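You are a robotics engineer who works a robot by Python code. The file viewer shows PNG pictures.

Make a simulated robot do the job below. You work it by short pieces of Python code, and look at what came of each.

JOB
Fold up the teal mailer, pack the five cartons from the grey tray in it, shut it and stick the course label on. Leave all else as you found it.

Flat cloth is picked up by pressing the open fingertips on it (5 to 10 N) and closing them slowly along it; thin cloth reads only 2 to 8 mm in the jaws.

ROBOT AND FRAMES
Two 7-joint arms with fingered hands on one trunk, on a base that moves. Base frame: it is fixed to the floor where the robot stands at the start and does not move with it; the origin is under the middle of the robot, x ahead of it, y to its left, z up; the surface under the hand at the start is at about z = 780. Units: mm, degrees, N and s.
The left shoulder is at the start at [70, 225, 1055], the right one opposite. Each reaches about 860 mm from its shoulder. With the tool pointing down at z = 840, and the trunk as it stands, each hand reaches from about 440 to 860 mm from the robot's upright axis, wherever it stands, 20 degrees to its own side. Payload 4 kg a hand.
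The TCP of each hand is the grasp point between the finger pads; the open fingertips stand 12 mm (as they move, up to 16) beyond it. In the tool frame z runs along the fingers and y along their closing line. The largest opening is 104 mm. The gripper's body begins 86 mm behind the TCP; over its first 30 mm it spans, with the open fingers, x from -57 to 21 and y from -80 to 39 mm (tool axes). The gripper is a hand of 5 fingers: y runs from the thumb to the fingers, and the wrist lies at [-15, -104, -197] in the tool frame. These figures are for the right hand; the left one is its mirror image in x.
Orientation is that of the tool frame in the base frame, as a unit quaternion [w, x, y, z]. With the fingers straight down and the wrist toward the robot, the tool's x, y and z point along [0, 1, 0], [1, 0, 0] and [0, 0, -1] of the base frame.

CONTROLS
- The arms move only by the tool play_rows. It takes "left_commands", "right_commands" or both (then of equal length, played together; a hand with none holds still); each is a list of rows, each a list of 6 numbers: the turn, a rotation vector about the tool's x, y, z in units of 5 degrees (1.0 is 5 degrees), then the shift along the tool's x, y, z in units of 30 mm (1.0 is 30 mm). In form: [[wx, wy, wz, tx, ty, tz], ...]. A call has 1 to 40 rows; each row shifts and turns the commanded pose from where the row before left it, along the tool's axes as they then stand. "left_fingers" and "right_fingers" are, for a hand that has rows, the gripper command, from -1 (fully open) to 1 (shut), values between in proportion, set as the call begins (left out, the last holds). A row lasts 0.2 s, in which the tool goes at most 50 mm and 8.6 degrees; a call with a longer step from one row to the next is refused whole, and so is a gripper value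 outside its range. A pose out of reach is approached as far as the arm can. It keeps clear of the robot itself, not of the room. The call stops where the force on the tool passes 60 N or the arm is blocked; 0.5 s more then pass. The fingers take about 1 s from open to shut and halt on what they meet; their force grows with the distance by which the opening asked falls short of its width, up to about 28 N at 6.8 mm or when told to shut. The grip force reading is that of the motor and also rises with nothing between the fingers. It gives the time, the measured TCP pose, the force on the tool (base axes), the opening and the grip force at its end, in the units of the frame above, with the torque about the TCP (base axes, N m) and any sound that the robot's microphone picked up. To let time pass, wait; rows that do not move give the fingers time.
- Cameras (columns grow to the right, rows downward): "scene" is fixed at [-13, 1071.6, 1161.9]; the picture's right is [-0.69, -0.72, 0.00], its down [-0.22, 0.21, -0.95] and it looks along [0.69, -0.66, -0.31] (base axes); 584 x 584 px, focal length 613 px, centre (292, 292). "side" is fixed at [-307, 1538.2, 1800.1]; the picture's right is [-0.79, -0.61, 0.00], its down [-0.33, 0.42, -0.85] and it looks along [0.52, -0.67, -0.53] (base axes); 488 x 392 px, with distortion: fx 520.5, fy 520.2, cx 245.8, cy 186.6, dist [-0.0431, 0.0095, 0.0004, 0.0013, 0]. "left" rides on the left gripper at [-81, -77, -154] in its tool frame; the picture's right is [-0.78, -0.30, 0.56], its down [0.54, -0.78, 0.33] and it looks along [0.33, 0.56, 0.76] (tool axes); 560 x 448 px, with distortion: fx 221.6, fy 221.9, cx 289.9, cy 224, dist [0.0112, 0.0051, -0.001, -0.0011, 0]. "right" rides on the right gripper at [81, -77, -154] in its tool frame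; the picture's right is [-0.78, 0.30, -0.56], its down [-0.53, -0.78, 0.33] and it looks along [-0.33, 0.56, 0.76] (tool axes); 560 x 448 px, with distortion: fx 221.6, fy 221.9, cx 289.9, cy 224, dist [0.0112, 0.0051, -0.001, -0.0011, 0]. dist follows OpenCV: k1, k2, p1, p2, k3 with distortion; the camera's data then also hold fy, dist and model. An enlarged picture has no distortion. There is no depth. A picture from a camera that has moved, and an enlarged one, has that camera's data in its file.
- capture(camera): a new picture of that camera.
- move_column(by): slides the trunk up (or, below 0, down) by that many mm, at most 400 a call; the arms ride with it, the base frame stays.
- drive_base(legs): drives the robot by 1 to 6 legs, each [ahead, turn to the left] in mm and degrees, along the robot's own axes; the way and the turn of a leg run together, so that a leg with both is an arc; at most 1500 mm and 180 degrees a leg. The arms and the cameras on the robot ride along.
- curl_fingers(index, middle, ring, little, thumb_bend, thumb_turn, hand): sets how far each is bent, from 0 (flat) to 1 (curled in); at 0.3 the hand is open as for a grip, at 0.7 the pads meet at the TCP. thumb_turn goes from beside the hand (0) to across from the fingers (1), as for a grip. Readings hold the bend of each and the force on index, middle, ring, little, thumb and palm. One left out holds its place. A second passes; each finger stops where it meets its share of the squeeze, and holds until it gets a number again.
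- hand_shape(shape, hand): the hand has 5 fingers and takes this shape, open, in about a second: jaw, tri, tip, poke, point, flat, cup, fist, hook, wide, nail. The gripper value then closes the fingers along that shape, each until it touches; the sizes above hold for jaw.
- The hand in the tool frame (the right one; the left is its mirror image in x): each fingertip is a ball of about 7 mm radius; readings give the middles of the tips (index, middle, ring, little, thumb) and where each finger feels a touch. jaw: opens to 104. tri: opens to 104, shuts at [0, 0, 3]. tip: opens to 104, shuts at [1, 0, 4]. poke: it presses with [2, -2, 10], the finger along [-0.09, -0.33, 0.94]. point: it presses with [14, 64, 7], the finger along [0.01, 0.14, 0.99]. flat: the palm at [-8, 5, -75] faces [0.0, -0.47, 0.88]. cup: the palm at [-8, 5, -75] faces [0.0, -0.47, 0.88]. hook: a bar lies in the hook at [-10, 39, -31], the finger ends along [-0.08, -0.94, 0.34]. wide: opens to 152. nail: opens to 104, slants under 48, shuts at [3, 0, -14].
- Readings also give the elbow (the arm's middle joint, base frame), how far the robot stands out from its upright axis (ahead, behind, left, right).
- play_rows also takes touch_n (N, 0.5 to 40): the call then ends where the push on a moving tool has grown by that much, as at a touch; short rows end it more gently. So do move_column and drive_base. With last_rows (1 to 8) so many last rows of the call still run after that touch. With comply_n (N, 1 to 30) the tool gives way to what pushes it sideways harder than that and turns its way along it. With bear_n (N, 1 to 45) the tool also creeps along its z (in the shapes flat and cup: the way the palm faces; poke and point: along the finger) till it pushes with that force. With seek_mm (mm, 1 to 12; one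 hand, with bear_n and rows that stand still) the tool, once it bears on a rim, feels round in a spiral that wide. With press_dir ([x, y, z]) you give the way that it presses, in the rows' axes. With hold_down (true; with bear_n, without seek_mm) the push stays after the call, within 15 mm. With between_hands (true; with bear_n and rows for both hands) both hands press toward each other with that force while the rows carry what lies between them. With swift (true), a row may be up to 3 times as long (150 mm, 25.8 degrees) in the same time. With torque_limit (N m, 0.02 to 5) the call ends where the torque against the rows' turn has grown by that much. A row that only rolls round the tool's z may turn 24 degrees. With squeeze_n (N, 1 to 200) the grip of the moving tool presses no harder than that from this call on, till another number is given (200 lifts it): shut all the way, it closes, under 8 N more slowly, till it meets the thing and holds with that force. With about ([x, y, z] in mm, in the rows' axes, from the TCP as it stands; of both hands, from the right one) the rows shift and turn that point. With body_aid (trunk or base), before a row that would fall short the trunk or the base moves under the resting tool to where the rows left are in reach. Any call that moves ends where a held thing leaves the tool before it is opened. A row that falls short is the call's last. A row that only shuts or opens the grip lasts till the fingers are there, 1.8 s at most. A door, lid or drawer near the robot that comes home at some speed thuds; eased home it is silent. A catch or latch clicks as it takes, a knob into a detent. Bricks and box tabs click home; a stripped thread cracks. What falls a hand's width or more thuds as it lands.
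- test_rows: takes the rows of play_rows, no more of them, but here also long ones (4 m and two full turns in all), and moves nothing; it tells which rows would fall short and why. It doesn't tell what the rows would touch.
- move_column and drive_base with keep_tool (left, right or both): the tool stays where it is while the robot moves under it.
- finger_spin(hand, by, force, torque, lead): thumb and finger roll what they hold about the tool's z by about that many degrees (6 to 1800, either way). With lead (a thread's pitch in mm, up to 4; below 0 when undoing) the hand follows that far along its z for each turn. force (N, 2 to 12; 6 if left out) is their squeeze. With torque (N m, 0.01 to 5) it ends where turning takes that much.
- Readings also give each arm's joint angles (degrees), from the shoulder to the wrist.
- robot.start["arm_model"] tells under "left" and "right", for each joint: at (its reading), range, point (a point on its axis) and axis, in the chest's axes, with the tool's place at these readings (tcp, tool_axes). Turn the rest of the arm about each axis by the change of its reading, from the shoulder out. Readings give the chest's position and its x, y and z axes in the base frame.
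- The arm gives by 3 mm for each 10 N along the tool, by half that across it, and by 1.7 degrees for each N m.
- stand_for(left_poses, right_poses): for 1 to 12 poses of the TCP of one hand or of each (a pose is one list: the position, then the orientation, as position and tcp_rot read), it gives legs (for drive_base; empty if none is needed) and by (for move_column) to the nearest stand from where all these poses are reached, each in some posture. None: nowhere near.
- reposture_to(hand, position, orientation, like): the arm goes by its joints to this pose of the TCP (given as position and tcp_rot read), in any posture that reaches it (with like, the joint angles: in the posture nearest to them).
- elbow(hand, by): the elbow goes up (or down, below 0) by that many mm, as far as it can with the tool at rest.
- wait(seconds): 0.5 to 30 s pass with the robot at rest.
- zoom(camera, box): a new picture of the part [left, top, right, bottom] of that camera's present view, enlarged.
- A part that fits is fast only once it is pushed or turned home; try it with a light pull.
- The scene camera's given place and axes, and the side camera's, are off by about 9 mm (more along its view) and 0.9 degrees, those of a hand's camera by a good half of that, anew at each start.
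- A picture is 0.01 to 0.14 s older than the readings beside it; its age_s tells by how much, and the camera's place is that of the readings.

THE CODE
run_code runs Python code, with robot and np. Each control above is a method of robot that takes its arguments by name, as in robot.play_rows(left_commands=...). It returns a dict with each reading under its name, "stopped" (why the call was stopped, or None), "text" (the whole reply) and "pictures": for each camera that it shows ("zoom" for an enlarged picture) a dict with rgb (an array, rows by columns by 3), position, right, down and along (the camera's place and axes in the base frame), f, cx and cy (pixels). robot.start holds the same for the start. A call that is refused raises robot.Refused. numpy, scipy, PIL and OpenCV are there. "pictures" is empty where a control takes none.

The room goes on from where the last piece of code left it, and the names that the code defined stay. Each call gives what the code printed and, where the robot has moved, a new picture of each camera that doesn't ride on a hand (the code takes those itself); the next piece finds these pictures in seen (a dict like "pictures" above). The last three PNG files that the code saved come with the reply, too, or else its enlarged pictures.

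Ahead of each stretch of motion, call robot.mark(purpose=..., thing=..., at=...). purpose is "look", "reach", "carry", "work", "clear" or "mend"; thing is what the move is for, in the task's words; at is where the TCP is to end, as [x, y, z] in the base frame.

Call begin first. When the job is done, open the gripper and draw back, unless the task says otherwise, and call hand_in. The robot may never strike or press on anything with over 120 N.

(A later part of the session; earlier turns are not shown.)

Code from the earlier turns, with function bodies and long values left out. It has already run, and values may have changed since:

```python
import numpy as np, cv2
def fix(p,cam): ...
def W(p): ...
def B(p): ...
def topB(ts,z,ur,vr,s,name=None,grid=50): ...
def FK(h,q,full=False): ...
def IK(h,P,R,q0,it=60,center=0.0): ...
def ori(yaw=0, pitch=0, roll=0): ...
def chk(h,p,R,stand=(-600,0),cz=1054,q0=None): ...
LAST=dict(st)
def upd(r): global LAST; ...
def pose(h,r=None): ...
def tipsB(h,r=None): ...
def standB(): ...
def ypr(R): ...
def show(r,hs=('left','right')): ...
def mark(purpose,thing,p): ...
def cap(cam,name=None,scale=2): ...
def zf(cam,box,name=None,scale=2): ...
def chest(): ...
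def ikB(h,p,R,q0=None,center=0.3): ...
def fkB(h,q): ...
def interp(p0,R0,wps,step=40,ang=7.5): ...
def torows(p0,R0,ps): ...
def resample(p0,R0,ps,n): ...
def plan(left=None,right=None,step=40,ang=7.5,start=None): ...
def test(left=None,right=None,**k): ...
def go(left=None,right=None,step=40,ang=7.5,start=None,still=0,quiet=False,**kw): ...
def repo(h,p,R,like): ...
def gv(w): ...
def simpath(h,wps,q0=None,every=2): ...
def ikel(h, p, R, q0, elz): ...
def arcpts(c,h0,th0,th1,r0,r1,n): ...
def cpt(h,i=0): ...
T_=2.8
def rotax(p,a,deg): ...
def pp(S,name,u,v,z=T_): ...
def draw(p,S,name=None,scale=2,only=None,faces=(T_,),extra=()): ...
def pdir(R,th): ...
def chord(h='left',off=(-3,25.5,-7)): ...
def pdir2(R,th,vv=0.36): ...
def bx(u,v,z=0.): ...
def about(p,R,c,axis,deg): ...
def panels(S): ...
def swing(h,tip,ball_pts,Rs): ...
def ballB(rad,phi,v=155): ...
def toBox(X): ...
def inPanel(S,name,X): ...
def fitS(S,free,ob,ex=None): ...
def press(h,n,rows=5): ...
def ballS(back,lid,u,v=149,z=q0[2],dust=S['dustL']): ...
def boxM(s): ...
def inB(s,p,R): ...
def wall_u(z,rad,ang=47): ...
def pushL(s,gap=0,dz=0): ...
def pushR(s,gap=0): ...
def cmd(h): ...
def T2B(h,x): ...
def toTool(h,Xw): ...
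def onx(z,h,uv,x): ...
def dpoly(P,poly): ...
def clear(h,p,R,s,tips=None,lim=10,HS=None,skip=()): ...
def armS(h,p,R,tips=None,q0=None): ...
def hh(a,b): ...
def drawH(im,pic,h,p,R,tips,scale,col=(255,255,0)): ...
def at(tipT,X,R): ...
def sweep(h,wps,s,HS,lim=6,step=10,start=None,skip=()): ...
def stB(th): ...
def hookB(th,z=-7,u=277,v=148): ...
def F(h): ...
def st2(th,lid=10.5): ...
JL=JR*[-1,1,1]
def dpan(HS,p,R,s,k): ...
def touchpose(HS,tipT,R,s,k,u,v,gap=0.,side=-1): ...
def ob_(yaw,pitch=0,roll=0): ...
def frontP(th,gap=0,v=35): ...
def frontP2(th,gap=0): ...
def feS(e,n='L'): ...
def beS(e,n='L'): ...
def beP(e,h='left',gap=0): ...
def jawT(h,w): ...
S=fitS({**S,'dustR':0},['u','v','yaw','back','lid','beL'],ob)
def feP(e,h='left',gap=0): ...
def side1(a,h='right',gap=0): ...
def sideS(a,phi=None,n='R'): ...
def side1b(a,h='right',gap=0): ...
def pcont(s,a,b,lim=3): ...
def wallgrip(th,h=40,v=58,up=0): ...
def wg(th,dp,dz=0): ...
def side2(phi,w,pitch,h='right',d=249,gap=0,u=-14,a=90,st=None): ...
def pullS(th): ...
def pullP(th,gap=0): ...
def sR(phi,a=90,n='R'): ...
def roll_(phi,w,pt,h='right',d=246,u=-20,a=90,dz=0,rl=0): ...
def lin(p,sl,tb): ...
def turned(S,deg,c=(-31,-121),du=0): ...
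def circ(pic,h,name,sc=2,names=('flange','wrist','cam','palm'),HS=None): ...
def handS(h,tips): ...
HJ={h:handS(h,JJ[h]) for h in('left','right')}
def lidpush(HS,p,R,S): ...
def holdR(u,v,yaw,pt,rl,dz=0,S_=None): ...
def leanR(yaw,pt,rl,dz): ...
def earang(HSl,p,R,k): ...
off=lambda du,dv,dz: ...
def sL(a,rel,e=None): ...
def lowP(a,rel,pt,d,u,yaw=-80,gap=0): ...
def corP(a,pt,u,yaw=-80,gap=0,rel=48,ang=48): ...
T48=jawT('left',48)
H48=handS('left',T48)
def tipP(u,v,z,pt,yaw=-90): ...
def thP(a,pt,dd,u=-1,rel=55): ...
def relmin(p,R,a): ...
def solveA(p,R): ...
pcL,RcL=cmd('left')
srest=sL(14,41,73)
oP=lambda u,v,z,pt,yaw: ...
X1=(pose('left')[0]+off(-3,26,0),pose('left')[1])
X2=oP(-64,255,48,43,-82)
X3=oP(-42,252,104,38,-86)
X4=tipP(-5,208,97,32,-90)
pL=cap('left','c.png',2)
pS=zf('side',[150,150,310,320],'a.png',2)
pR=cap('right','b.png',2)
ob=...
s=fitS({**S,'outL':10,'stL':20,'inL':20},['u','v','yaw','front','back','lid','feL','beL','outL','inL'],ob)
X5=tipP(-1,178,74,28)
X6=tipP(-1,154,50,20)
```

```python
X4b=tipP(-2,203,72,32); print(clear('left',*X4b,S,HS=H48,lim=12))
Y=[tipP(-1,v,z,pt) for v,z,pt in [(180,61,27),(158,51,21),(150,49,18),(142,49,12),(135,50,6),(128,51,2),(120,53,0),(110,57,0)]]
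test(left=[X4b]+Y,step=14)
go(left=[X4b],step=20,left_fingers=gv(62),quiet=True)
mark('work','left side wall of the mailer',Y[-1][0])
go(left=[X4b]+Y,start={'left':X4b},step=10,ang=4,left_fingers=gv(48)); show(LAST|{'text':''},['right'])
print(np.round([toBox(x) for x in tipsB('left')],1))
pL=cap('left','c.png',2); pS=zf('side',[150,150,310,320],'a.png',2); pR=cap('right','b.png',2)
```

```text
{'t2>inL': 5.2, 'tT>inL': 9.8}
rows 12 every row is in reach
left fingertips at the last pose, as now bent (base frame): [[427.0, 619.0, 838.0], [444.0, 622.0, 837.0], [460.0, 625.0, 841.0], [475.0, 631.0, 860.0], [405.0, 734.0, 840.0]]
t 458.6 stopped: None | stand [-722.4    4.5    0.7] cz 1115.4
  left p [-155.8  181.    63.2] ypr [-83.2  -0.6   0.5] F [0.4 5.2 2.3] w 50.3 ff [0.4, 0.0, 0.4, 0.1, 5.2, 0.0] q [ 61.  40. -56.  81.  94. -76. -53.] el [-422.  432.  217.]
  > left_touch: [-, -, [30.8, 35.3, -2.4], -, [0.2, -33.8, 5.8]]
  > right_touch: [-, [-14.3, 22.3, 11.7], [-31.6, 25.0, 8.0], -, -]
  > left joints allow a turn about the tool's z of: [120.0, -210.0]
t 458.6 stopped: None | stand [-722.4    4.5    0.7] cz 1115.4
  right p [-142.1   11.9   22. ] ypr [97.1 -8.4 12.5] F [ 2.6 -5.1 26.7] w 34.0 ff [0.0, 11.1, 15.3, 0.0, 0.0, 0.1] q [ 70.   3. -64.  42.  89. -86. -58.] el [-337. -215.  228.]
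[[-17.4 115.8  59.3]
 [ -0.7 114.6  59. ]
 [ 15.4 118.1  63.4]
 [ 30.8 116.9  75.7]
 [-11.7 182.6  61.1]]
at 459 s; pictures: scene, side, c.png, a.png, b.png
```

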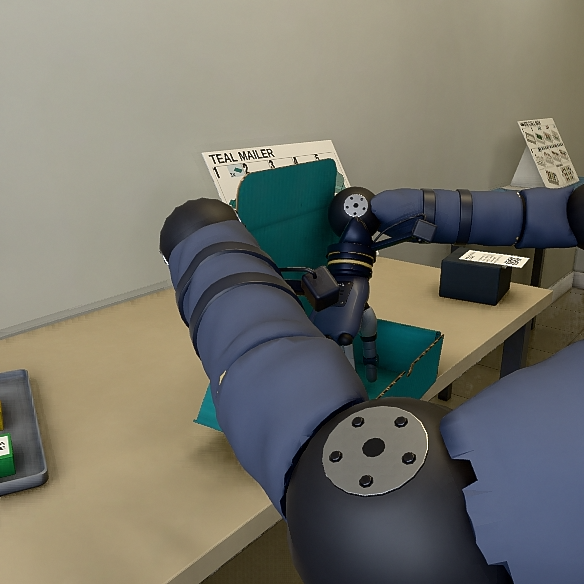

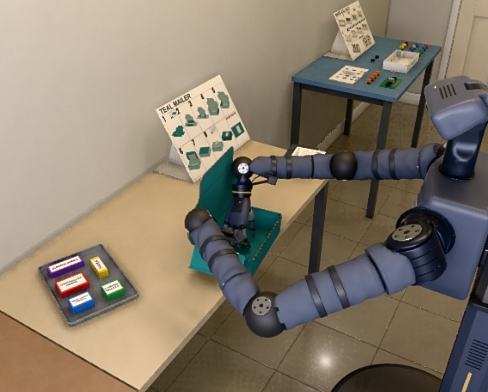

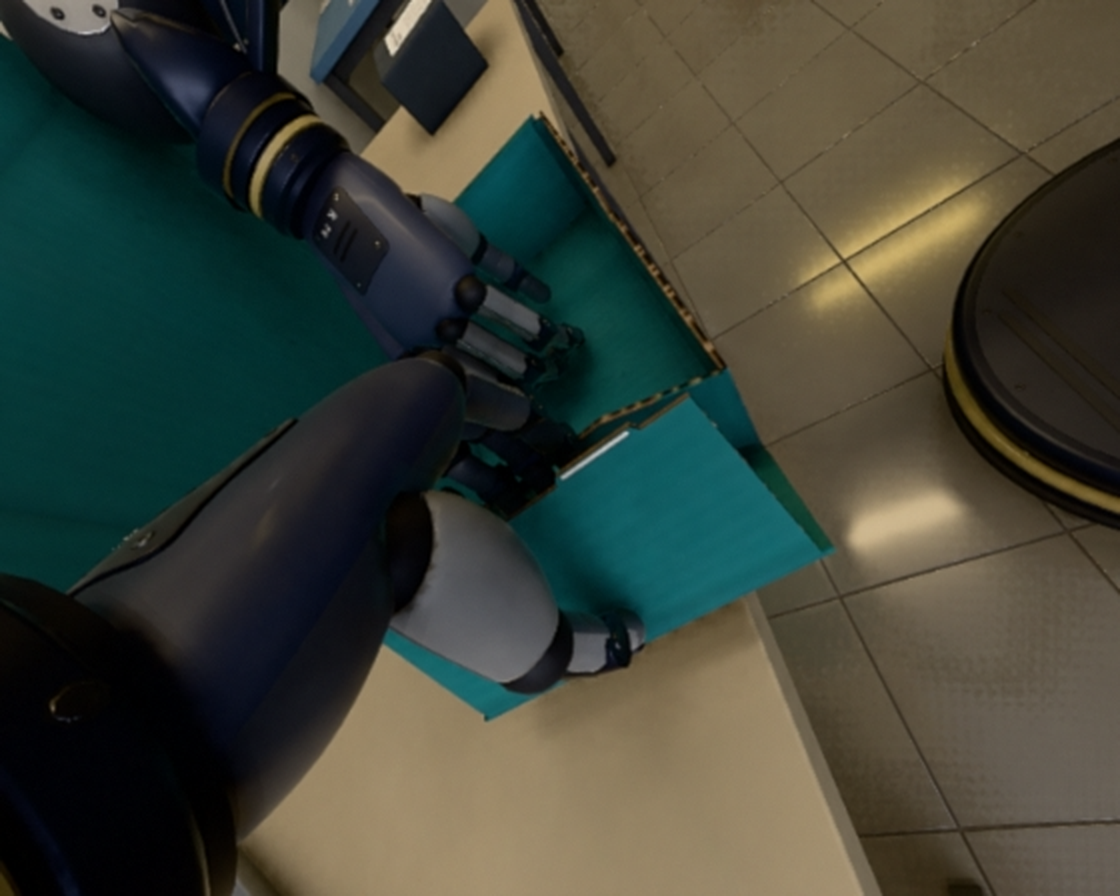

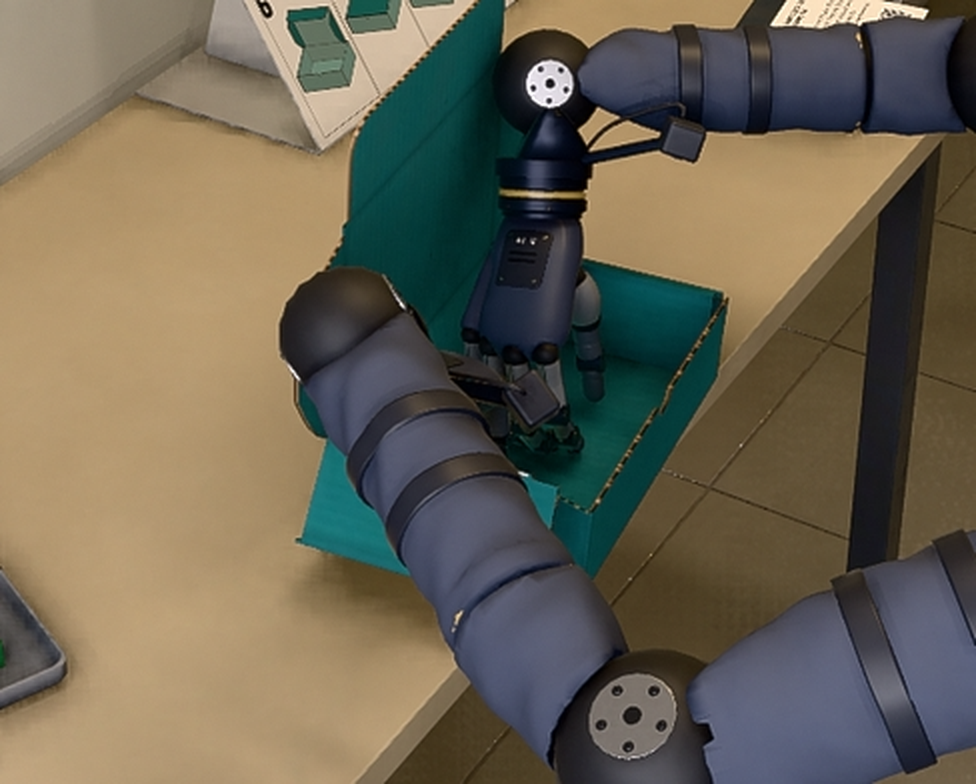

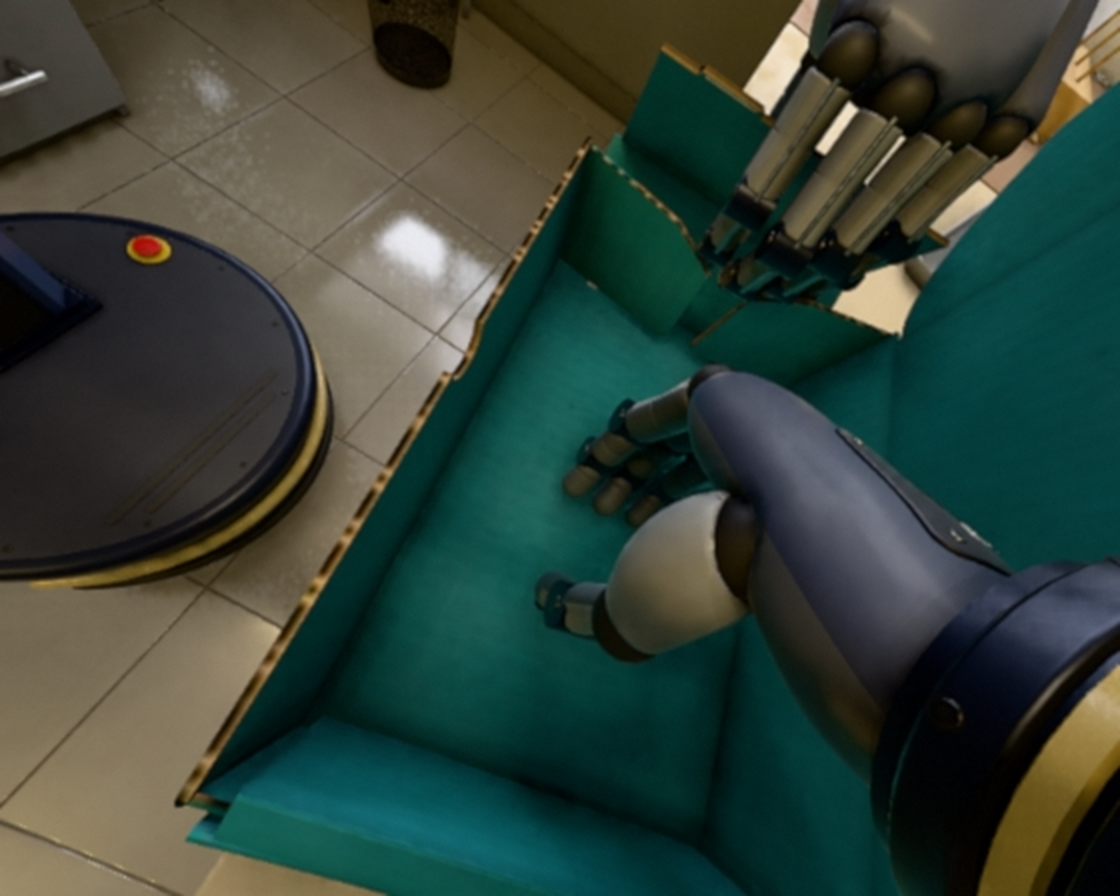

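```python
ob=[(pS,2,(296,543),'outL',82.7,197,0),(pL,2,(834,551),'outL',-82.7,197,0),(pL,2,(486,720),'outL',82.7,197,0),(pL,2,(764,444),'outL',-82.7,125.5),(pL,2,(690,396),'inL',-75.5,273,0),(pS,2,(557,487),'inL',-75.5,273,0),
    (pR,2,(665,44),'inL',-75.5,273,0),(pR,2,(948,241),'inL',75.5,273,0),(pR,2,(176,803),'front',-152.5,-123,0),(pR,2,(588,137),'front',-152.5,123,0),(pR,2,(900,333),'back',152.2,123,T_),(pL,2,(725,368),'front',-152.5,123,0),(pL,2,(541,113),'front',-152.5,-123,0),
    (pR,2,(709,273),'feL',-134.5,200,1.4),(pR,2,(661,338),'feL',-88.5,200,1.4),(pR,2,(746,302),'beL',134.2,200,1.4),(pR,2,(694,343),'beL',88.2,200,1.4)]
s=fitS({**S,'outL':38,'stL':45,'inL':45,'feL':100,'beL':100},['u','v','yaw','front','back','feL','beL','outL','inL'],ob); S.update(s); draw(pL,S,'c.png'); draw(pR,S,'b.png')
print(toBox(pp(S,'inL',0,276.5)),toBox(pp(S,'outL',0,197,0)),[inPanel(S,'inL',x).round(1) for x in tipsB('left')]); print(np.round([toBox(x) for x in tipsB('left')],1))
print(clear('left',*pose('left'),S,lim=8))
```

```text
{'u': -127.0, 'v': 39.99, 'yaw': 7.37, 'front': 85.49, 'back': 84.14, 'feL': 107.28, 'beL': 105.58, 'outL': 33.53, 'inL': 47.94} res [1.6 1.4 1.5 1.9 1.8 0.4 1.1 0.6 1.3 1.1 2.5 1.  1.2 2.3 2.  3.1 1.9] []
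[  0.  141.5 105. ] [  0.  185.9  39.7] [array([-16.4, 255.2,  50.9]), array([  0.2, 255.7,  52.2]), array([ 16.3, 257.3,  47. ]), array([ 31.7, 268.1,  40.7]), array([-10.1, 217. ,  -3.8])]
[[-16.4 115.5  59.3]
 [  0.2 114.1  59. ]
 [ 16.3 117.4  63.4]
 [ 31.7 116.   75.7]
 [-10.1 182.2  61.1]]
{'tT>inL': -4.5, 't2>inL': -0.0, 'i3>feL': 0.4, 'r3>beL': 1.2, 'i2>feL': 2.1, 'lT>beL': 2.3, 'r2>beL': 3.1, 'iT>feL': 5.0, 'rT>beL': 5.2, 'l3>beL': 5.3, 'tT>stL': 6.0, 'm3>feL': 6.5, 'm3>beL': 6.8, 'm2>feL': 7.2}
at 459 s; pictures: c.png, b.png
```

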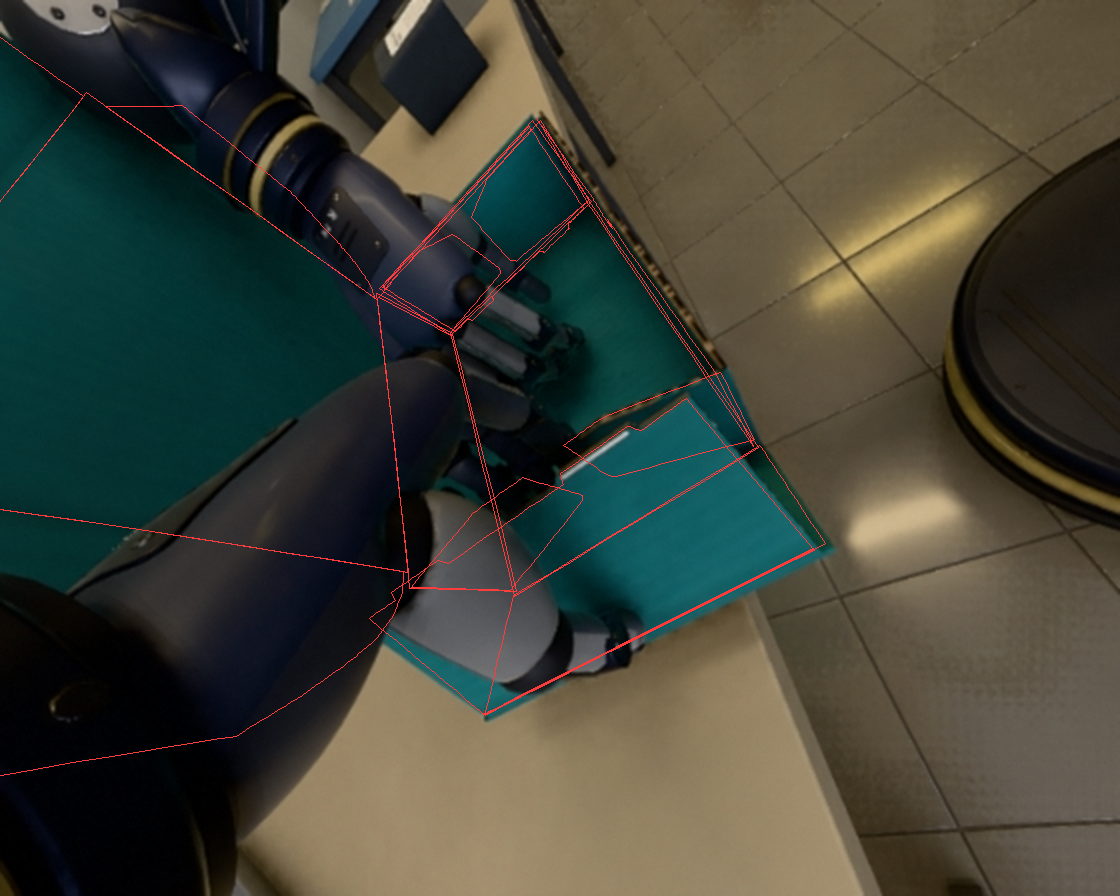

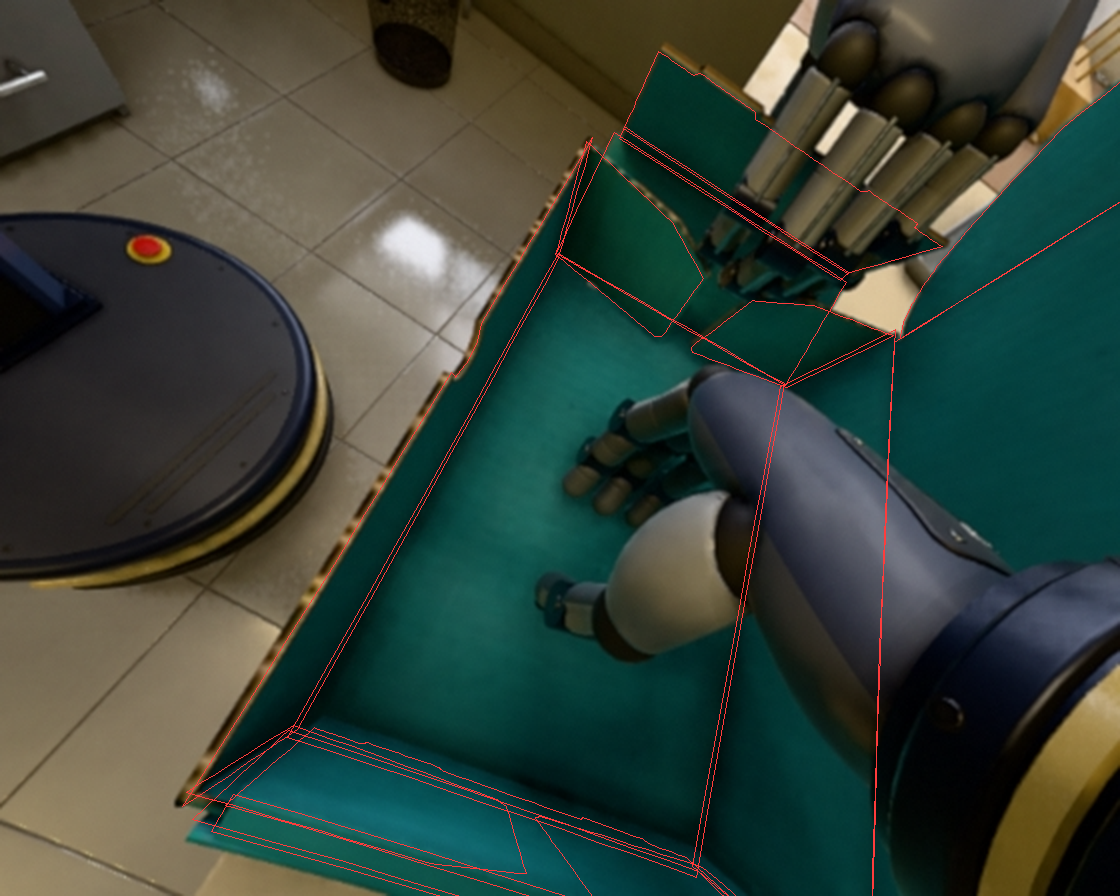

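```python
T56=jawT('left',56); T56[:4,2]-=2.5; T56[4,2]-=2.5; H56=handS('left',T56)
def thumbP(a,pt,beta,T=T56,r=7.0,u=-11):
    C=pp(sL(a,50),'outL',u,197,0); b=np.radians(beta); return at(T[4],C+off(0,np.cos(b),-np.sin(b))*r,ob_(-90,pt))
def rep(P,a,HS,T,rel=50):
    p,R=P; N,C,r=HS; m=np.array([n[0]=='t' for n in N]); HT=([n for n in N if n[0]=='t'],C[m],r[m])
    while dpan(HT,p,R,sL(a,rel),'inL')[0]<-1.5 and rel<100: rel+=2
    print(a,'rel',rel,'tip',toBox(p+R@T[1]).round(),'th',toBox(p+R@T[4]).round(),clear('left',p,R,{**sL(a,rel),'feL':150,'beL':150},HS=HS,lim=5))
for a,pt,b in [(19,24,30),(26,21,30),(33,17,30),(40,12,28),(47,7,26),(55,7,26)]: rep(thumbP(a,pt,b),a,H56,T56)
Tx=T56.copy(); Tx[:4]=JL[:4]+[0,10,-5]; Hx=handS('left',Tx)
for a,pt,b in [(55,7,26),(62,16,30),(70,27,35),(78,37,40),(85,44,45),(91,50,48)]: rep(thumbP(a,pt,b),a,Hx,Tx)
```

```text
19 rel 100 tip [  0. 134.  47.] th [-11. 200.  20.] {'l1>inL': -2.4, 't2>stL': -2.2, 't2>inL': -1.9, 'tT>stL': -1.5, 'tT>outL': -1.3, 'l2>inL': -0.5, 'i1>inL': 1.9, 't2>outL': 2.0, 'tT>inL': 2.9}
26 rel 100 tip [  0. 129.  52.] th [-11. 196.  28.] {'l1>inL': -3.6, 'l2>inL': -3.6, 't2>stL': -1.9, 'tT>stL': -1.4, 't2>inL': -1.4, 'tT>outL': -1.3, 'i1>inL': 1.3, 't2>outL': 1.8, 'tT>inL': 3.3}
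33 rel 94 tip [  0. 124.  55.] th [-11. 192.  36.] {'l1>inL': -3.1, 't2>stL': -2.0, 'l2>inL': -1.7, 't2>inL': -1.5, 'tT>outL': -1.3, 'tT>stL': -1.3, 'i1>inL': 1.2, 't2>outL': 1.5, 'tT>inL': 3.6}
40 rel 92 tip [  0. 117.  56.] th [-11. 187.  43.] {'l1>inL': -3.3, 't2>stL': -2.0, 'l2>inL': -1.6, 't2>inL': -1.4, 'tT>outL': -1.3, 'tT>stL': -1.2, 'i1>inL': 1.1, 't2>outL': 1.2, 'tT>inL': 3.9}
47 rel 90 tip [  0. 111.  56.] th [-11. 182.  50.] {'l1>inL': -3.5, 't2>stL': -2.0, 'l2>inL': -1.6, 't2>inL': -1.4, 'tT>outL': -1.3, 'tT>stL': -1.1, 't2>outL': 0.8, 'i1>inL': 1.0, 'tT>inL': 4.1}
55 rel 74 tip [  0. 103.  63.] th [-11. 174.  56.] {'t2>stL': -1.9, 't2>inL': -1.5, 'tT>outL': -1.3, 'tT>stL': -1.1, 'l1>inL': -1.0, 't2>outL': 0.8, 'i1>inL': 3.2, 'tT>inL': 4.2}
55 rel 74 tip [ 0. 70. 73.] th [-11. 174.  56.] {'t2>stL': -1.9, 't2>inL': -1.5, 'tT>outL': -1.3, 'tT>stL': -1.1, 't2>outL': 0.8, 'l1>inL': 3.3, 'tT>inL': 4.2}
62 rel 50 tip [ 0. 67. 94.] th [-11. 166.  60.] {'tT>outL': -1.3, 'tT>stL': -1.1, 't2>stL': -1.0, 't2>inL': -0.8, 't2>outL': 1.4, 'tT>inL': 3.8, 'l1>inL': 4.7}
70 rel 50 tip [  0.  65. 116.] th [-11. 157.  64.] {'tT>outL': -1.5, 'tT>stL': -1.0, 't2>stL': 1.1, 't2>inL': 1.7, 't2>outL': 2.0, 'l1>inL': 3.5, 'l2>inL': 3.5, 'tT>inL': 4.6}
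78 rel 50 tip [  0.  66. 133.] th [-11. 147.  67.] {'tT>outL': -2.1, 'tT>stL': -0.9, 't2>stL': 2.4, 't2>outL': 2.6, 't2>inL': 4.1}
85 rel 50 tip [  0.  66. 144.] th [-11. 138.  68.] {'tT>outL': -2.9, 'tT>stL': -0.8, 't2>stL': 2.7, 't2>outL': 2.8}
91 rel 50 tip [  0.  66. 151.] th [-11. 130.  68.] {'tT>outL': -3.7, 'tT>stL': -0.8, 't2>outL': 3.1, 't2>stL': 3.2}
at 459 s; pictures: none, as the robot has not moved
```

```python
def thumbP(a,pt,dz,T=T56,HS=None,u=-11,gap=0):
    HS=HS or handS('left',T); N,C,r=HS; m=np.array([n[0]=='t' for n in N]); HT=([n for n in N if n[0]=='t'],C[m],r[m]); s_=sL(a,50)
    p,R=at(T[4],pp(s_,'outL',u,197,0)+off(0,25,-dz),ob_(-90,pt))
    for _ in range(40):
        d=min(dpan(HT,p,R,s_,k)[0] for k in('outL','stL'))-gap
        if d<.05: break
        p=p-off(0,d*.9,0)
    return p,R
for a,pt,dz in [(19,26,11),(26,22,11),(33,18,11),(40,13,10),(47,9,9),(54,9,9)]: rep(thumbP(a,pt,dz),a,H56,T56)
for a,pt,dz in [(54,9,9),(62,17,9),(70,27,9),(78,37,9),(85,44,9),(91,50,9)]: rep(thumbP(a,pt,dz,Tx),a,Hx,Tx)
pcL,RcL=cmd('left'); print(toBox(pcL+RcL@T56[4]),ypr(RcL))
thp=lambda v,z,pt: at(T56[4],bx(-11,v,z),ob_(-90,pt))
DN=[thp(193,50,6),thp(203,35,16),thp(205,19,24)]
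print([toBox(p+R@T56[1]).round() for p,R in DN])
UP=[thumbP(a,pt,dz) for a,pt,dz in [(20,26,11),(26,22,11),(33,18,11),(40,13,10),(47,9,9),(56,9,9)]]
test(left=DN+UP,start={'left':(pcL,RcL)},step=12,ang=5)
```

```text
19 rel 56 tip [  0. 137.  42.] th [-11. 202.  12.] {'palm>inL': -0.7, 't2>inL': -0.0, 't2>stL': 0.2, 't1>inL': 0.6, 't2>outL': 3.1, 'tT>table': 4.1}
26 rel 52 tip [  0. 132.  45.] th [-11. 199.  20.] {'palm>inL': -1.0, 't1>inL': -0.6, 't2>inL': -0.1, 't2>stL': 0.1, 't2>outL': 2.9}
33 rel 50 tip [  0. 127.  48.] th [-11. 195.  28.] {'palm>inL': -2.0, 't2>inL': -0.1, 't2>stL': 0.0, 't1>inL': 0.5, 't2>outL': 2.6}
40 rel 50 tip [ -0. 121.  50.] th [-11. 191.  36.] {'palm>inL': -2.0, 't2>inL': -0.1, 't2>stL': 0.0, 't2>outL': 2.4, 't1>inL': 2.4}
47 rel 50 tip [ -0. 115.  53.] th [-11. 185.  44.] {'palm>inL': -1.9, 't2>inL': -0.1, 't2>stL': 0.0, 't2>outL': 2.1, 't1>inL': 4.8}
54 rel 50 tip [ -0. 107.  59.] th [-11. 178.  49.] {'palm>inL': -3.2, 't2>stL': 0.0, 't2>inL': 0.0, 't2>outL': 1.3, 'tT>outL': 4.4, 'tT>stL': 4.7}
54 rel 50 tip [-0. 75. 70.] th [-11. 178.  49.] {'palm>inL': -3.2, 't2>stL': 0.0, 't2>inL': 0.0, 't2>outL': 1.3, 'tT>outL': 4.4, 'tT>stL': 4.7}
62 rel 50 tip [ 0. 68. 90.] th [-11. 167.  55.] {'l1>inL': -0.1, 't2>stL': 0.0, 't2>outL': 0.2, 't2>inL': 0.8, 'tT>outL': 1.8, 'tT>stL': 3.3, 'palm>inL': 3.9}
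70 rel 50 tip [ -0.  65. 111.] th [-11. 157.  59.] {'l1>inL': -1.0, 'l2>inL': -0.7, 'tT>outL': 0.0, 't2>stL': 0.6, 't2>outL': 0.7, 'tT>stL': 2.8, 't2>inL': 3.4, 'i1>inL': 4.7}
78 rel 50 tip [  0.  67. 129.] th [-11. 148.  62.] {'tT>outL': 0.0, 't2>outL': 3.2, 't2>stL': 3.3, 'tT>stL': 3.4}
85 rel 50 tip [ -0.  68. 140.] th [-11. 141.  64.] {'tT>outL': 0.0, 'tT>stL': 4.0}
91 rel 50 tip [  0.  70. 147.] th [-11. 134.  64.] {'tT>outL': 0.0, 'tT>stL': 4.6}
[ -9.6 178.3  58.5] [-83.3   0.3  -0. ]
[array([  0., 122.,  55.]), array([  0., 134.,  53.]), array([  0., 139.,  46.])]
rows 13 every row is in reach
left fingertips at the last pose, as now bent (base frame): [[420.0, 646.0, 840.0], [437.0, 648.0, 840.0], [451.0, 656.0, 844.0], [466.0, 661.0, 856.0], [409.0, 711.0, 831.0]]
at 459 s; pictures: scene, side
```

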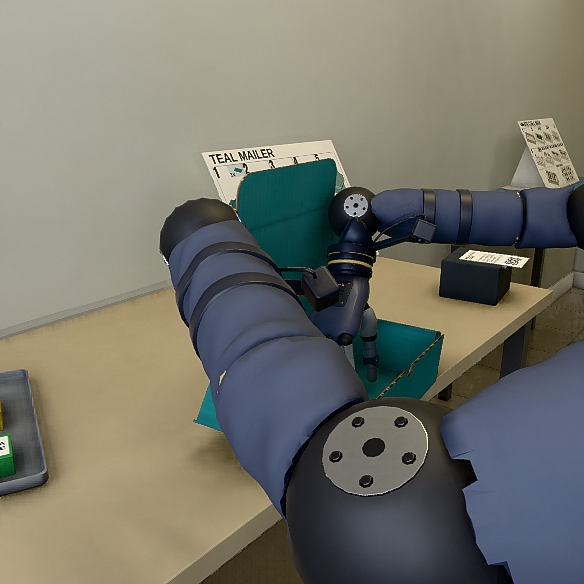

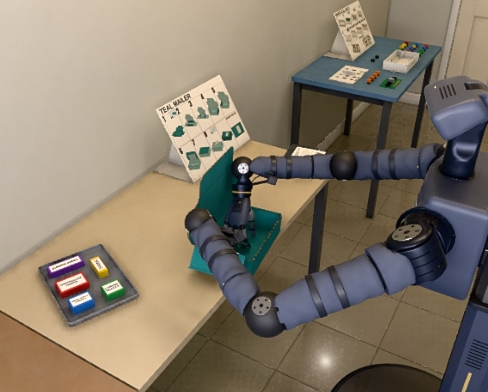

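```python
DN=[thp(192,51,6),thp(201,38,15),thp(204,23,23)]
UP=[thumbP(a,pt,dz) for a,pt,dz in [(22,24,7),(28,20,7),(35,15,7),(42,10,7),(49,7,7),(57,8,7)]]
for P,a in zip(UP,(22,28,35,42,49,57)): rep(P,a,H56,T56)
go(left=DN+UP,start={'left':(pcL,RcL)},step=11,ang=5,left_fingers=gv(56)); show(LAST|{'text':''},['right'])
print(np.round([toBox(x) for x in tipsB('left')],1))
pL=cap('left','c.png',2); pS=zf('side',[150,150,310,320],'a.png',2); pR=cap('right','b.png',2)
```

```text
22 rel 54 tip [  0. 136.  47.] th [-11. 202.  20.] {'t1>inL': 0.0, 't2>inL': 0.1, 't2>stL': 0.2, 'tT>stL': 3.3, 'palm>inL': 3.3, 'tT>outL': 3.5, 't2>outL': 4.4}
28 rel 52 tip [  0. 131.  49.] th [-11. 199.  27.] {'t1>inL': -0.3, 't2>inL': 0.0, 't2>stL': 0.1, 'palm>inL': 2.6, 'tT>stL': 3.4, 'tT>outL': 3.6, 't2>outL': 3.8}
35 rel 50 tip [ -0. 125.  51.] th [-11. 195.  34.] {'t1>inL': -0.7, 't2>inL': -0.3, 't2>stL': 0.0, 'palm>inL': 1.8, 't2>outL': 3.1, 'tT>outL': 3.6, 'tT>stL': 3.6}
42 rel 50 tip [  0. 119.  52.] th [-11. 189.  41.] {'t2>inL': -0.4, 't2>stL': 0.0, 'palm>inL': 0.6, 't1>inL': 1.3, 't2>outL': 2.4, 'tT>outL': 3.7, 'tT>stL': 3.7}
49 rel 50 tip [  0. 113.  54.] th [-11. 183.  47.] {'palm>inL': -0.4, 't2>inL': -0.2, 't2>stL': 0.0, 't2>outL': 2.1, 'tT>outL': 3.8, 'tT>stL': 3.9, 't1>inL': 4.7}
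57 rel 50 tip [  0. 104.  62.] th [-11. 174.  54.] {'palm>inL': -0.8, 't2>inL': -0.1, 't2>stL': 0.0, 't2>outL': 1.2, 'tT>outL': 2.9, 'tT>stL': 3.1}
t 461.7 stopped: None | stand [-722.4    4.5    0.7] cz 1115.9
  left p [-155.8  179.    63.1] ypr [-82.4   7.1   0.7] F [-0.3  5.3  1.8] w 55.0 ff [0.1, 0.0, 0.2, 0.0, 4.8, 0.0] q [ 57.  41. -52.  81.  99. -72. -57.] el [-436.  437.  205.]
  > left_touch: [-, -, -, -, [0.6, -38.3, 7.3]]
  > right_touch: [-, [-14.2, 22.0, 11.4], [-32.1, 23.6, 8.4], -, -]
  > left joints allow a turn about the tool's z of: [120.0, -210.0]
t 461.7 stopped: None | stand [-722.4    4.5    0.7] cz 1115.9
  right p [-142.3   12.1   21.9] ypr [97.1 -8.4 12.5] F [ 2.2 -3.7 27.7] w 33.8 ff [0.0, 10.7, 16.4, 0.0, 0.0, 0.0] q [ 70.   3. -64.  42.  89. -86. -59.] el [-337. -215.  228.]
[[-16.3 111.   62.2]
 [  0.4 110.7  63.3]
 [ 17.7 116.8  67. ]
 [ 32.2 115.   78.9]
 [ -9.4 183.2  54.7]]
at 462 s; pictures: scene, side, c.png, a.png, b.png
```

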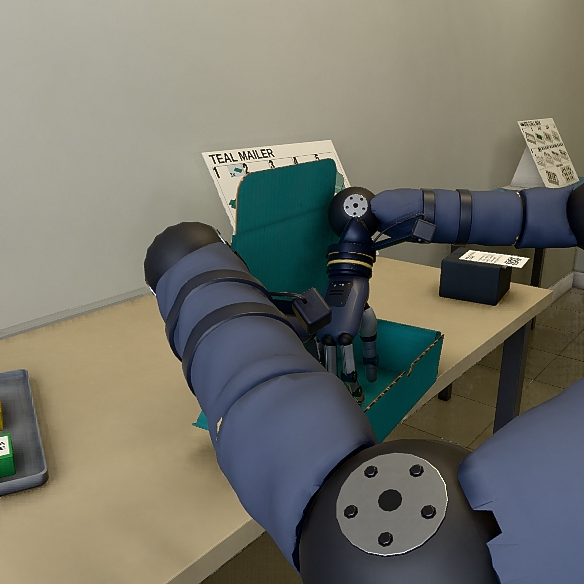

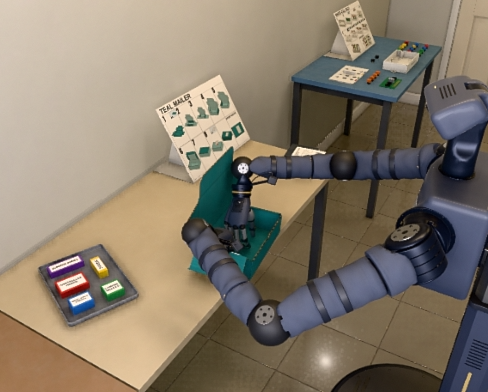

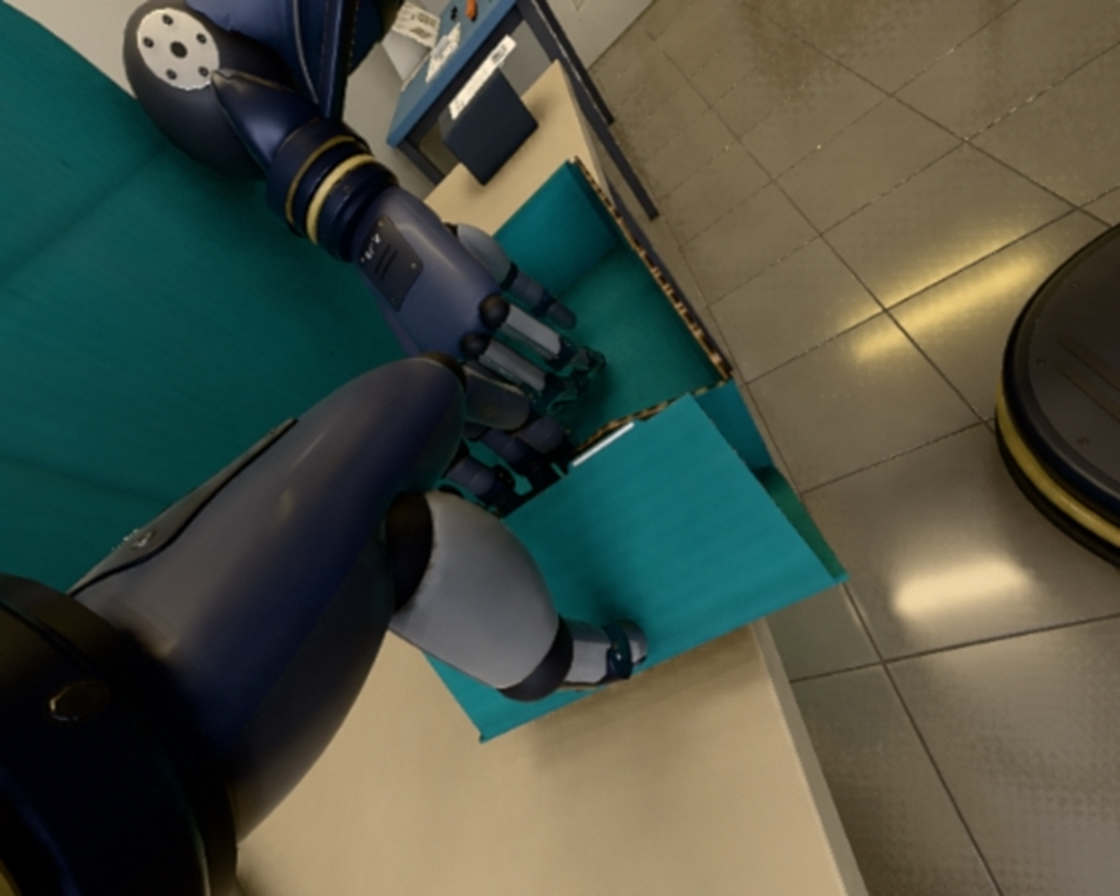

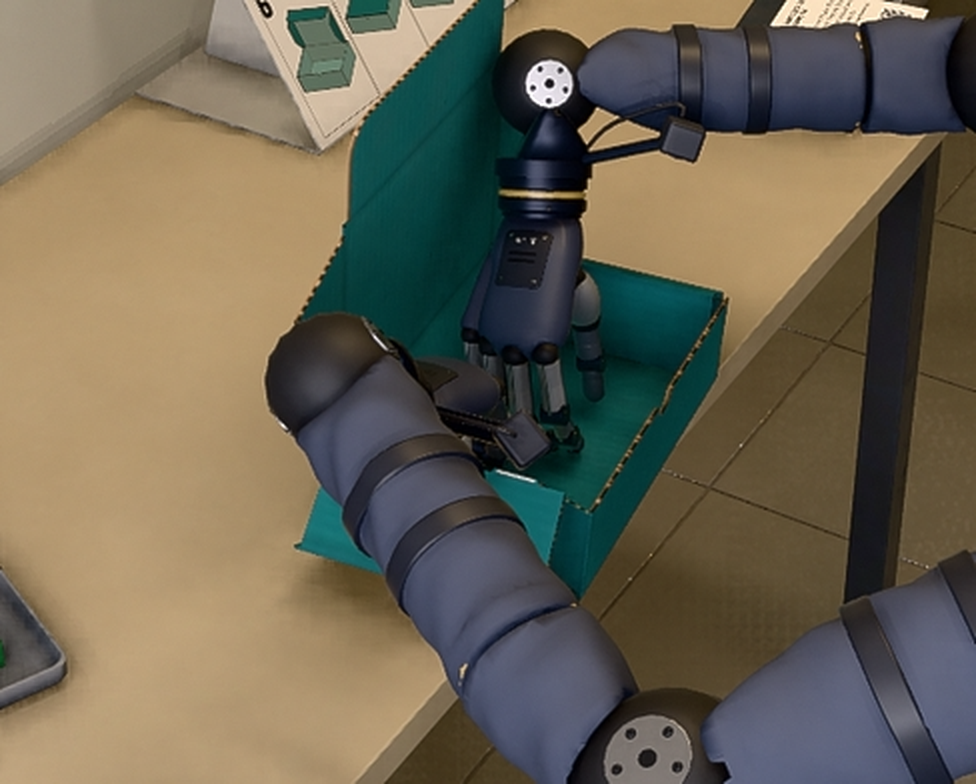

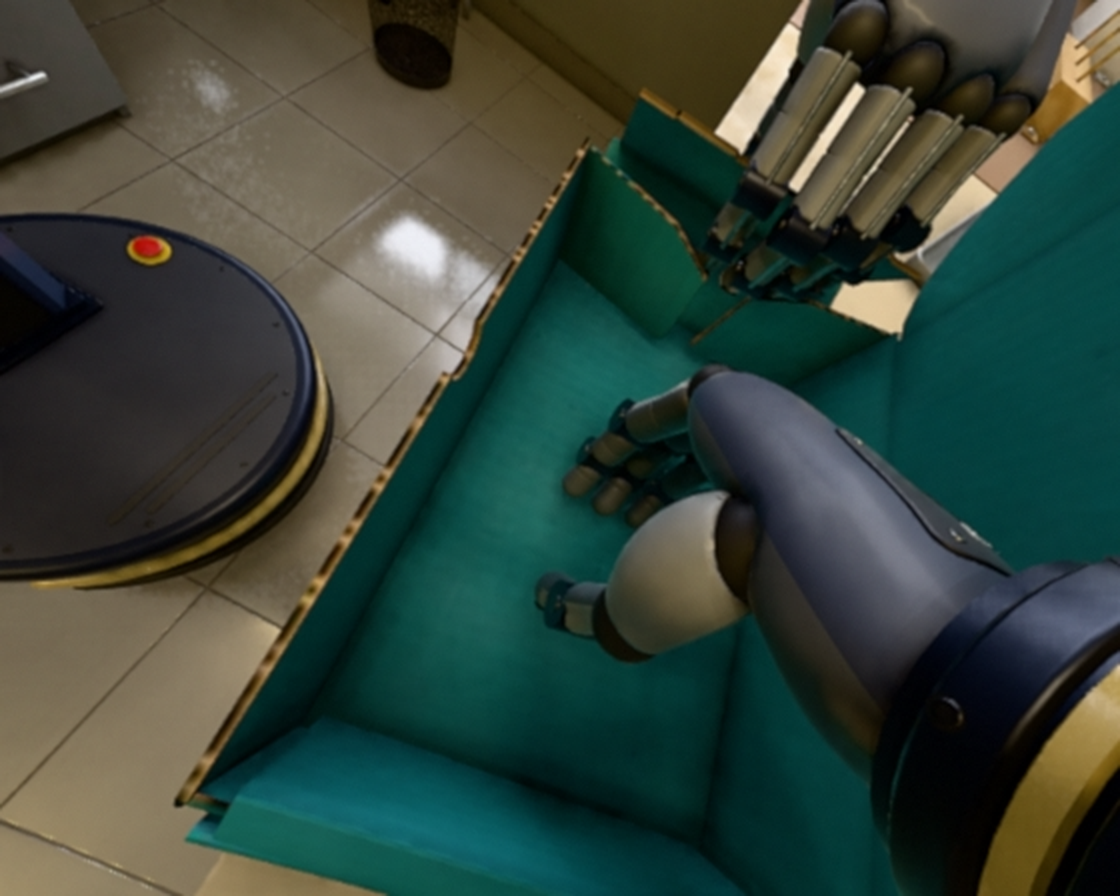

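```python
Tp=np.array([JL[0],[11,8,4],JL[2],JL[3],[0,-9,3]],float); Hp=handS('left',Tp)
def pinP(a,pt,d=218,u=-12,ab=None):
    ab=90-pt if ab is None else ab; s_=sL(a,ab-a); return pp(s_,'inL',u,d,1.4)+ob_(-90,pt)@np.array([0,0,-2.]),ob_(-90,pt)
for a,pt in [(14,13),(25,0),(35,-10),(45,-17),(55,-20),(70,-22),(88,-25)]:
    p,R=pinP(a,pt); s_=sL(a,90-pt-a)
    e=[next((e for e in range(70,150) if dpan(Hp,p,R,{**s_,k:e},k)[0]>0 and inPanel({**s_,k:e},k,p+R@Tp[0])[2]<0),None) for k in('feL','beL')]
    print(a,pt,toBox(p).round(),'index',toBox(p+R@Tp[0]).round(),'ring',toBox(p+R@Tp[2]).round(),e,clear('left',p,R,{**s_,'feL':150,'beL':150},HS=Hp,lim=5),hh(armS('left',p,R,Tp),armS('right',*pose('right'))))
pcL,RcL=cmd('left'); K0=pinP(14,13)
print(clear('left',*K0,sL(13,53,73),HS=H56,lim=10))
test(left=[K0]+[pinP(a,pt) for a,pt in [(25,0),(35,-10),(45,-17),(55,-20),(70,-22),(88,-25)]],start={'left':(pcL,RcL)})
```

```text
14 13 [-12. 203.  40.] index [-18. 145.  50.] ring [ 16. 144.  53.] [79, 80] {'tT>inL': -0.7, 'mT>inL': -0.4, 't2>inL': 1.0, 'm3>inL': 4.4} (106, 'iT', 'm1')
25 0 [-12. 194.  54.] index [-18. 135.  51.] ring [ 16. 134.  54.] [88, 90] {'tT>inL': -0.7, 'mT>inL': -0.4, 't2>inL': 1.0, 'm3>inL': 4.4} (93, 'r2', 'm1')
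35 -10 [-12. 183.  65.] index [-18. 126.  51.] ring [ 16. 124.  54.] [96, 99] {'tT>inL': -0.7, 'mT>inL': -0.4, 't2>inL': 1.0, 'm3>inL': 4.4} (82, 'r2', 'm1')
45 -17 [-12. 173.  74.] index [-18. 117.  54.] ring [ 16. 115.  56.] [105, 107] {'tT>inL': -0.7, 'mT>inL': -0.4, 't2>inL': 1.0, 'm3>inL': 4.4} (68, 'r1', 'm1')
55 -20 [-12. 161.  82.] index [-18. 107.  59.] ring [ 16. 105.  61.] [112, 112] {'tT>inL': -0.7, 'mT>inL': -0.4, 't2>inL': 1.0, 'm3>inL': 4.4} (56, 'r1', 'm1')
70 -22 [-12. 143.  90.] index [-18.  90.  65.] ring [16. 88. 68.] [121, 109] {'tT>inL': -0.7, 'mT>inL': -0.4, 't2>inL': 1.0, 'm3>inL': 4.4} (39, 'r1', 'm1')
88 -25 [-12. 120.  94.] index [-18.  67.  66.] ring [16. 65. 69.] [131, 119] {'tT>inL': -0.7, 'mT>inL': -0.4, 't2>inL': 1.0, 'm3>inL': 4.4} (16, 'r2', 'm1')
{'t1>inL': 4.3, 't2>inL': 4.8, 'r2>beL': 7.2, 'r3>beL': 7.2, 'm2>feL': 9.2, 'm3>feL': 9.4}
rows 10 every row is in reach
left fingertips at the last pose, as now bent (base frame): [[423.0, 628.0, 857.0], [440.0, 631.0, 857.0], [456.0, 639.0, 863.0], [472.0, 635.0, 873.0], [414.0, 692.0, 888.0]]
at 462 s; pictures: scene, side
```

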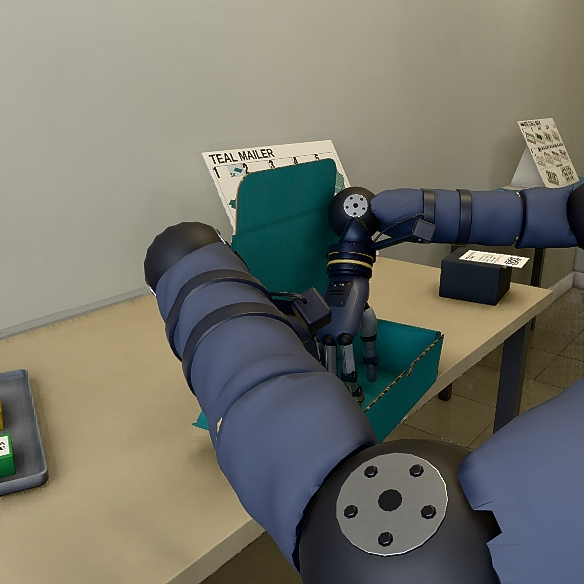

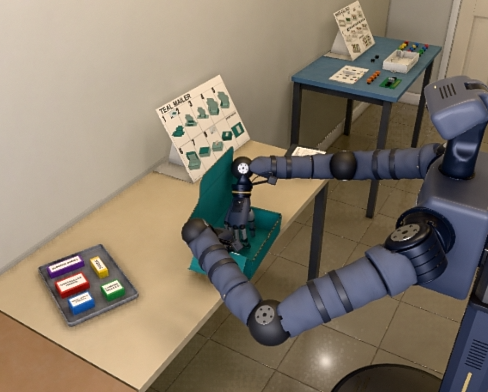

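```python
mark('mend','left side wall of the mailer',K0[0])
go(left=[(bx(-12,175,55),ob_(-90,10)),K0],start={'left':(pcL,RcL)},step=16,squeeze_n=16)
pL=cap('left','b.png',2)
r=upd(robot.curl_fingers(index=0.3,middle=0.78,ring=0.3,little=0.3,thumb_bend=0.76,hand='left')); show(r,['left'])
print(LAST['left_bend'],LAST['left_fingertips'],np.round([toBox(x) for x in tipsB('left')],1))
pL=cap('left','c.png',2); pS=zf('side',[150,150,310,320],'a.png',2); pR=cap('right','b.png',2)
```

```text
t 463.3 stopped: None | stand [-722.4    4.5    0.6] cz 1116.4
  left p [-163.1  239.4   39.7] ypr [-83.5  12.7   0.4] F [-0.1 -0.5  0.4] w 54.5 ff [0.0, 0.1, 0.0, 0.0, 0.1, 0.0] q [ 50.  46. -47.  75. 108. -75. -71.] el [-465.  462.  193.]
  > right_touch: [-, [-14.8, 22.7, 12.3], [-32.0, 23.8, 7.9], -, -]
  > left joints allow a turn about the tool's z of: [110.0, -220.0]
t 464.6 stopped: None | stand [-722.4    4.5    0.7] cz 1115.7
  left p [-163.9  242.3   40.2] ypr [-83.6  12.7   0.8] F [-1.9  4.1  1.5] w 28.2 ff [0.0, 8.0, 0.1, 0.0, 12.0, 0.1] q [ 50.  46. -47.  75. 108. -75. -71.] el [-466.  462.  192.]
  > left_mean force: [0.07, 1.39, 0.27]
  > left_touch: [-, [11.1, 8.9, -3.1], -, -, [-2.4, 5.8, -0.4]]
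  > right_mean force: [2.54, -3.55, 26.43]
  > right_touch: [-, [-14.5, 22.3, 12.3], [-31.0, 23.9, 7.9], -, -]
[0.41, 0.7, 0.32, 0.34, 0.76, 1.0] [[-5.2, 43.9, 5.2], [10.4, 14.2, -1.9], [27.2, 57.4, -0.7], [42.3, 54.2, -17.7], [-3.1, 1.0, 0.0]] [[-16.5 161.5  44.7]
 [ -0.5 191.8  45.3]
 [ 15.7 149.2  53.9]
 [ 30.6 155.8  70. ]
 [-13.7 204.4  40.4]]
at 465 s; pictures: scene, side, c.png, a.png, b.png
```

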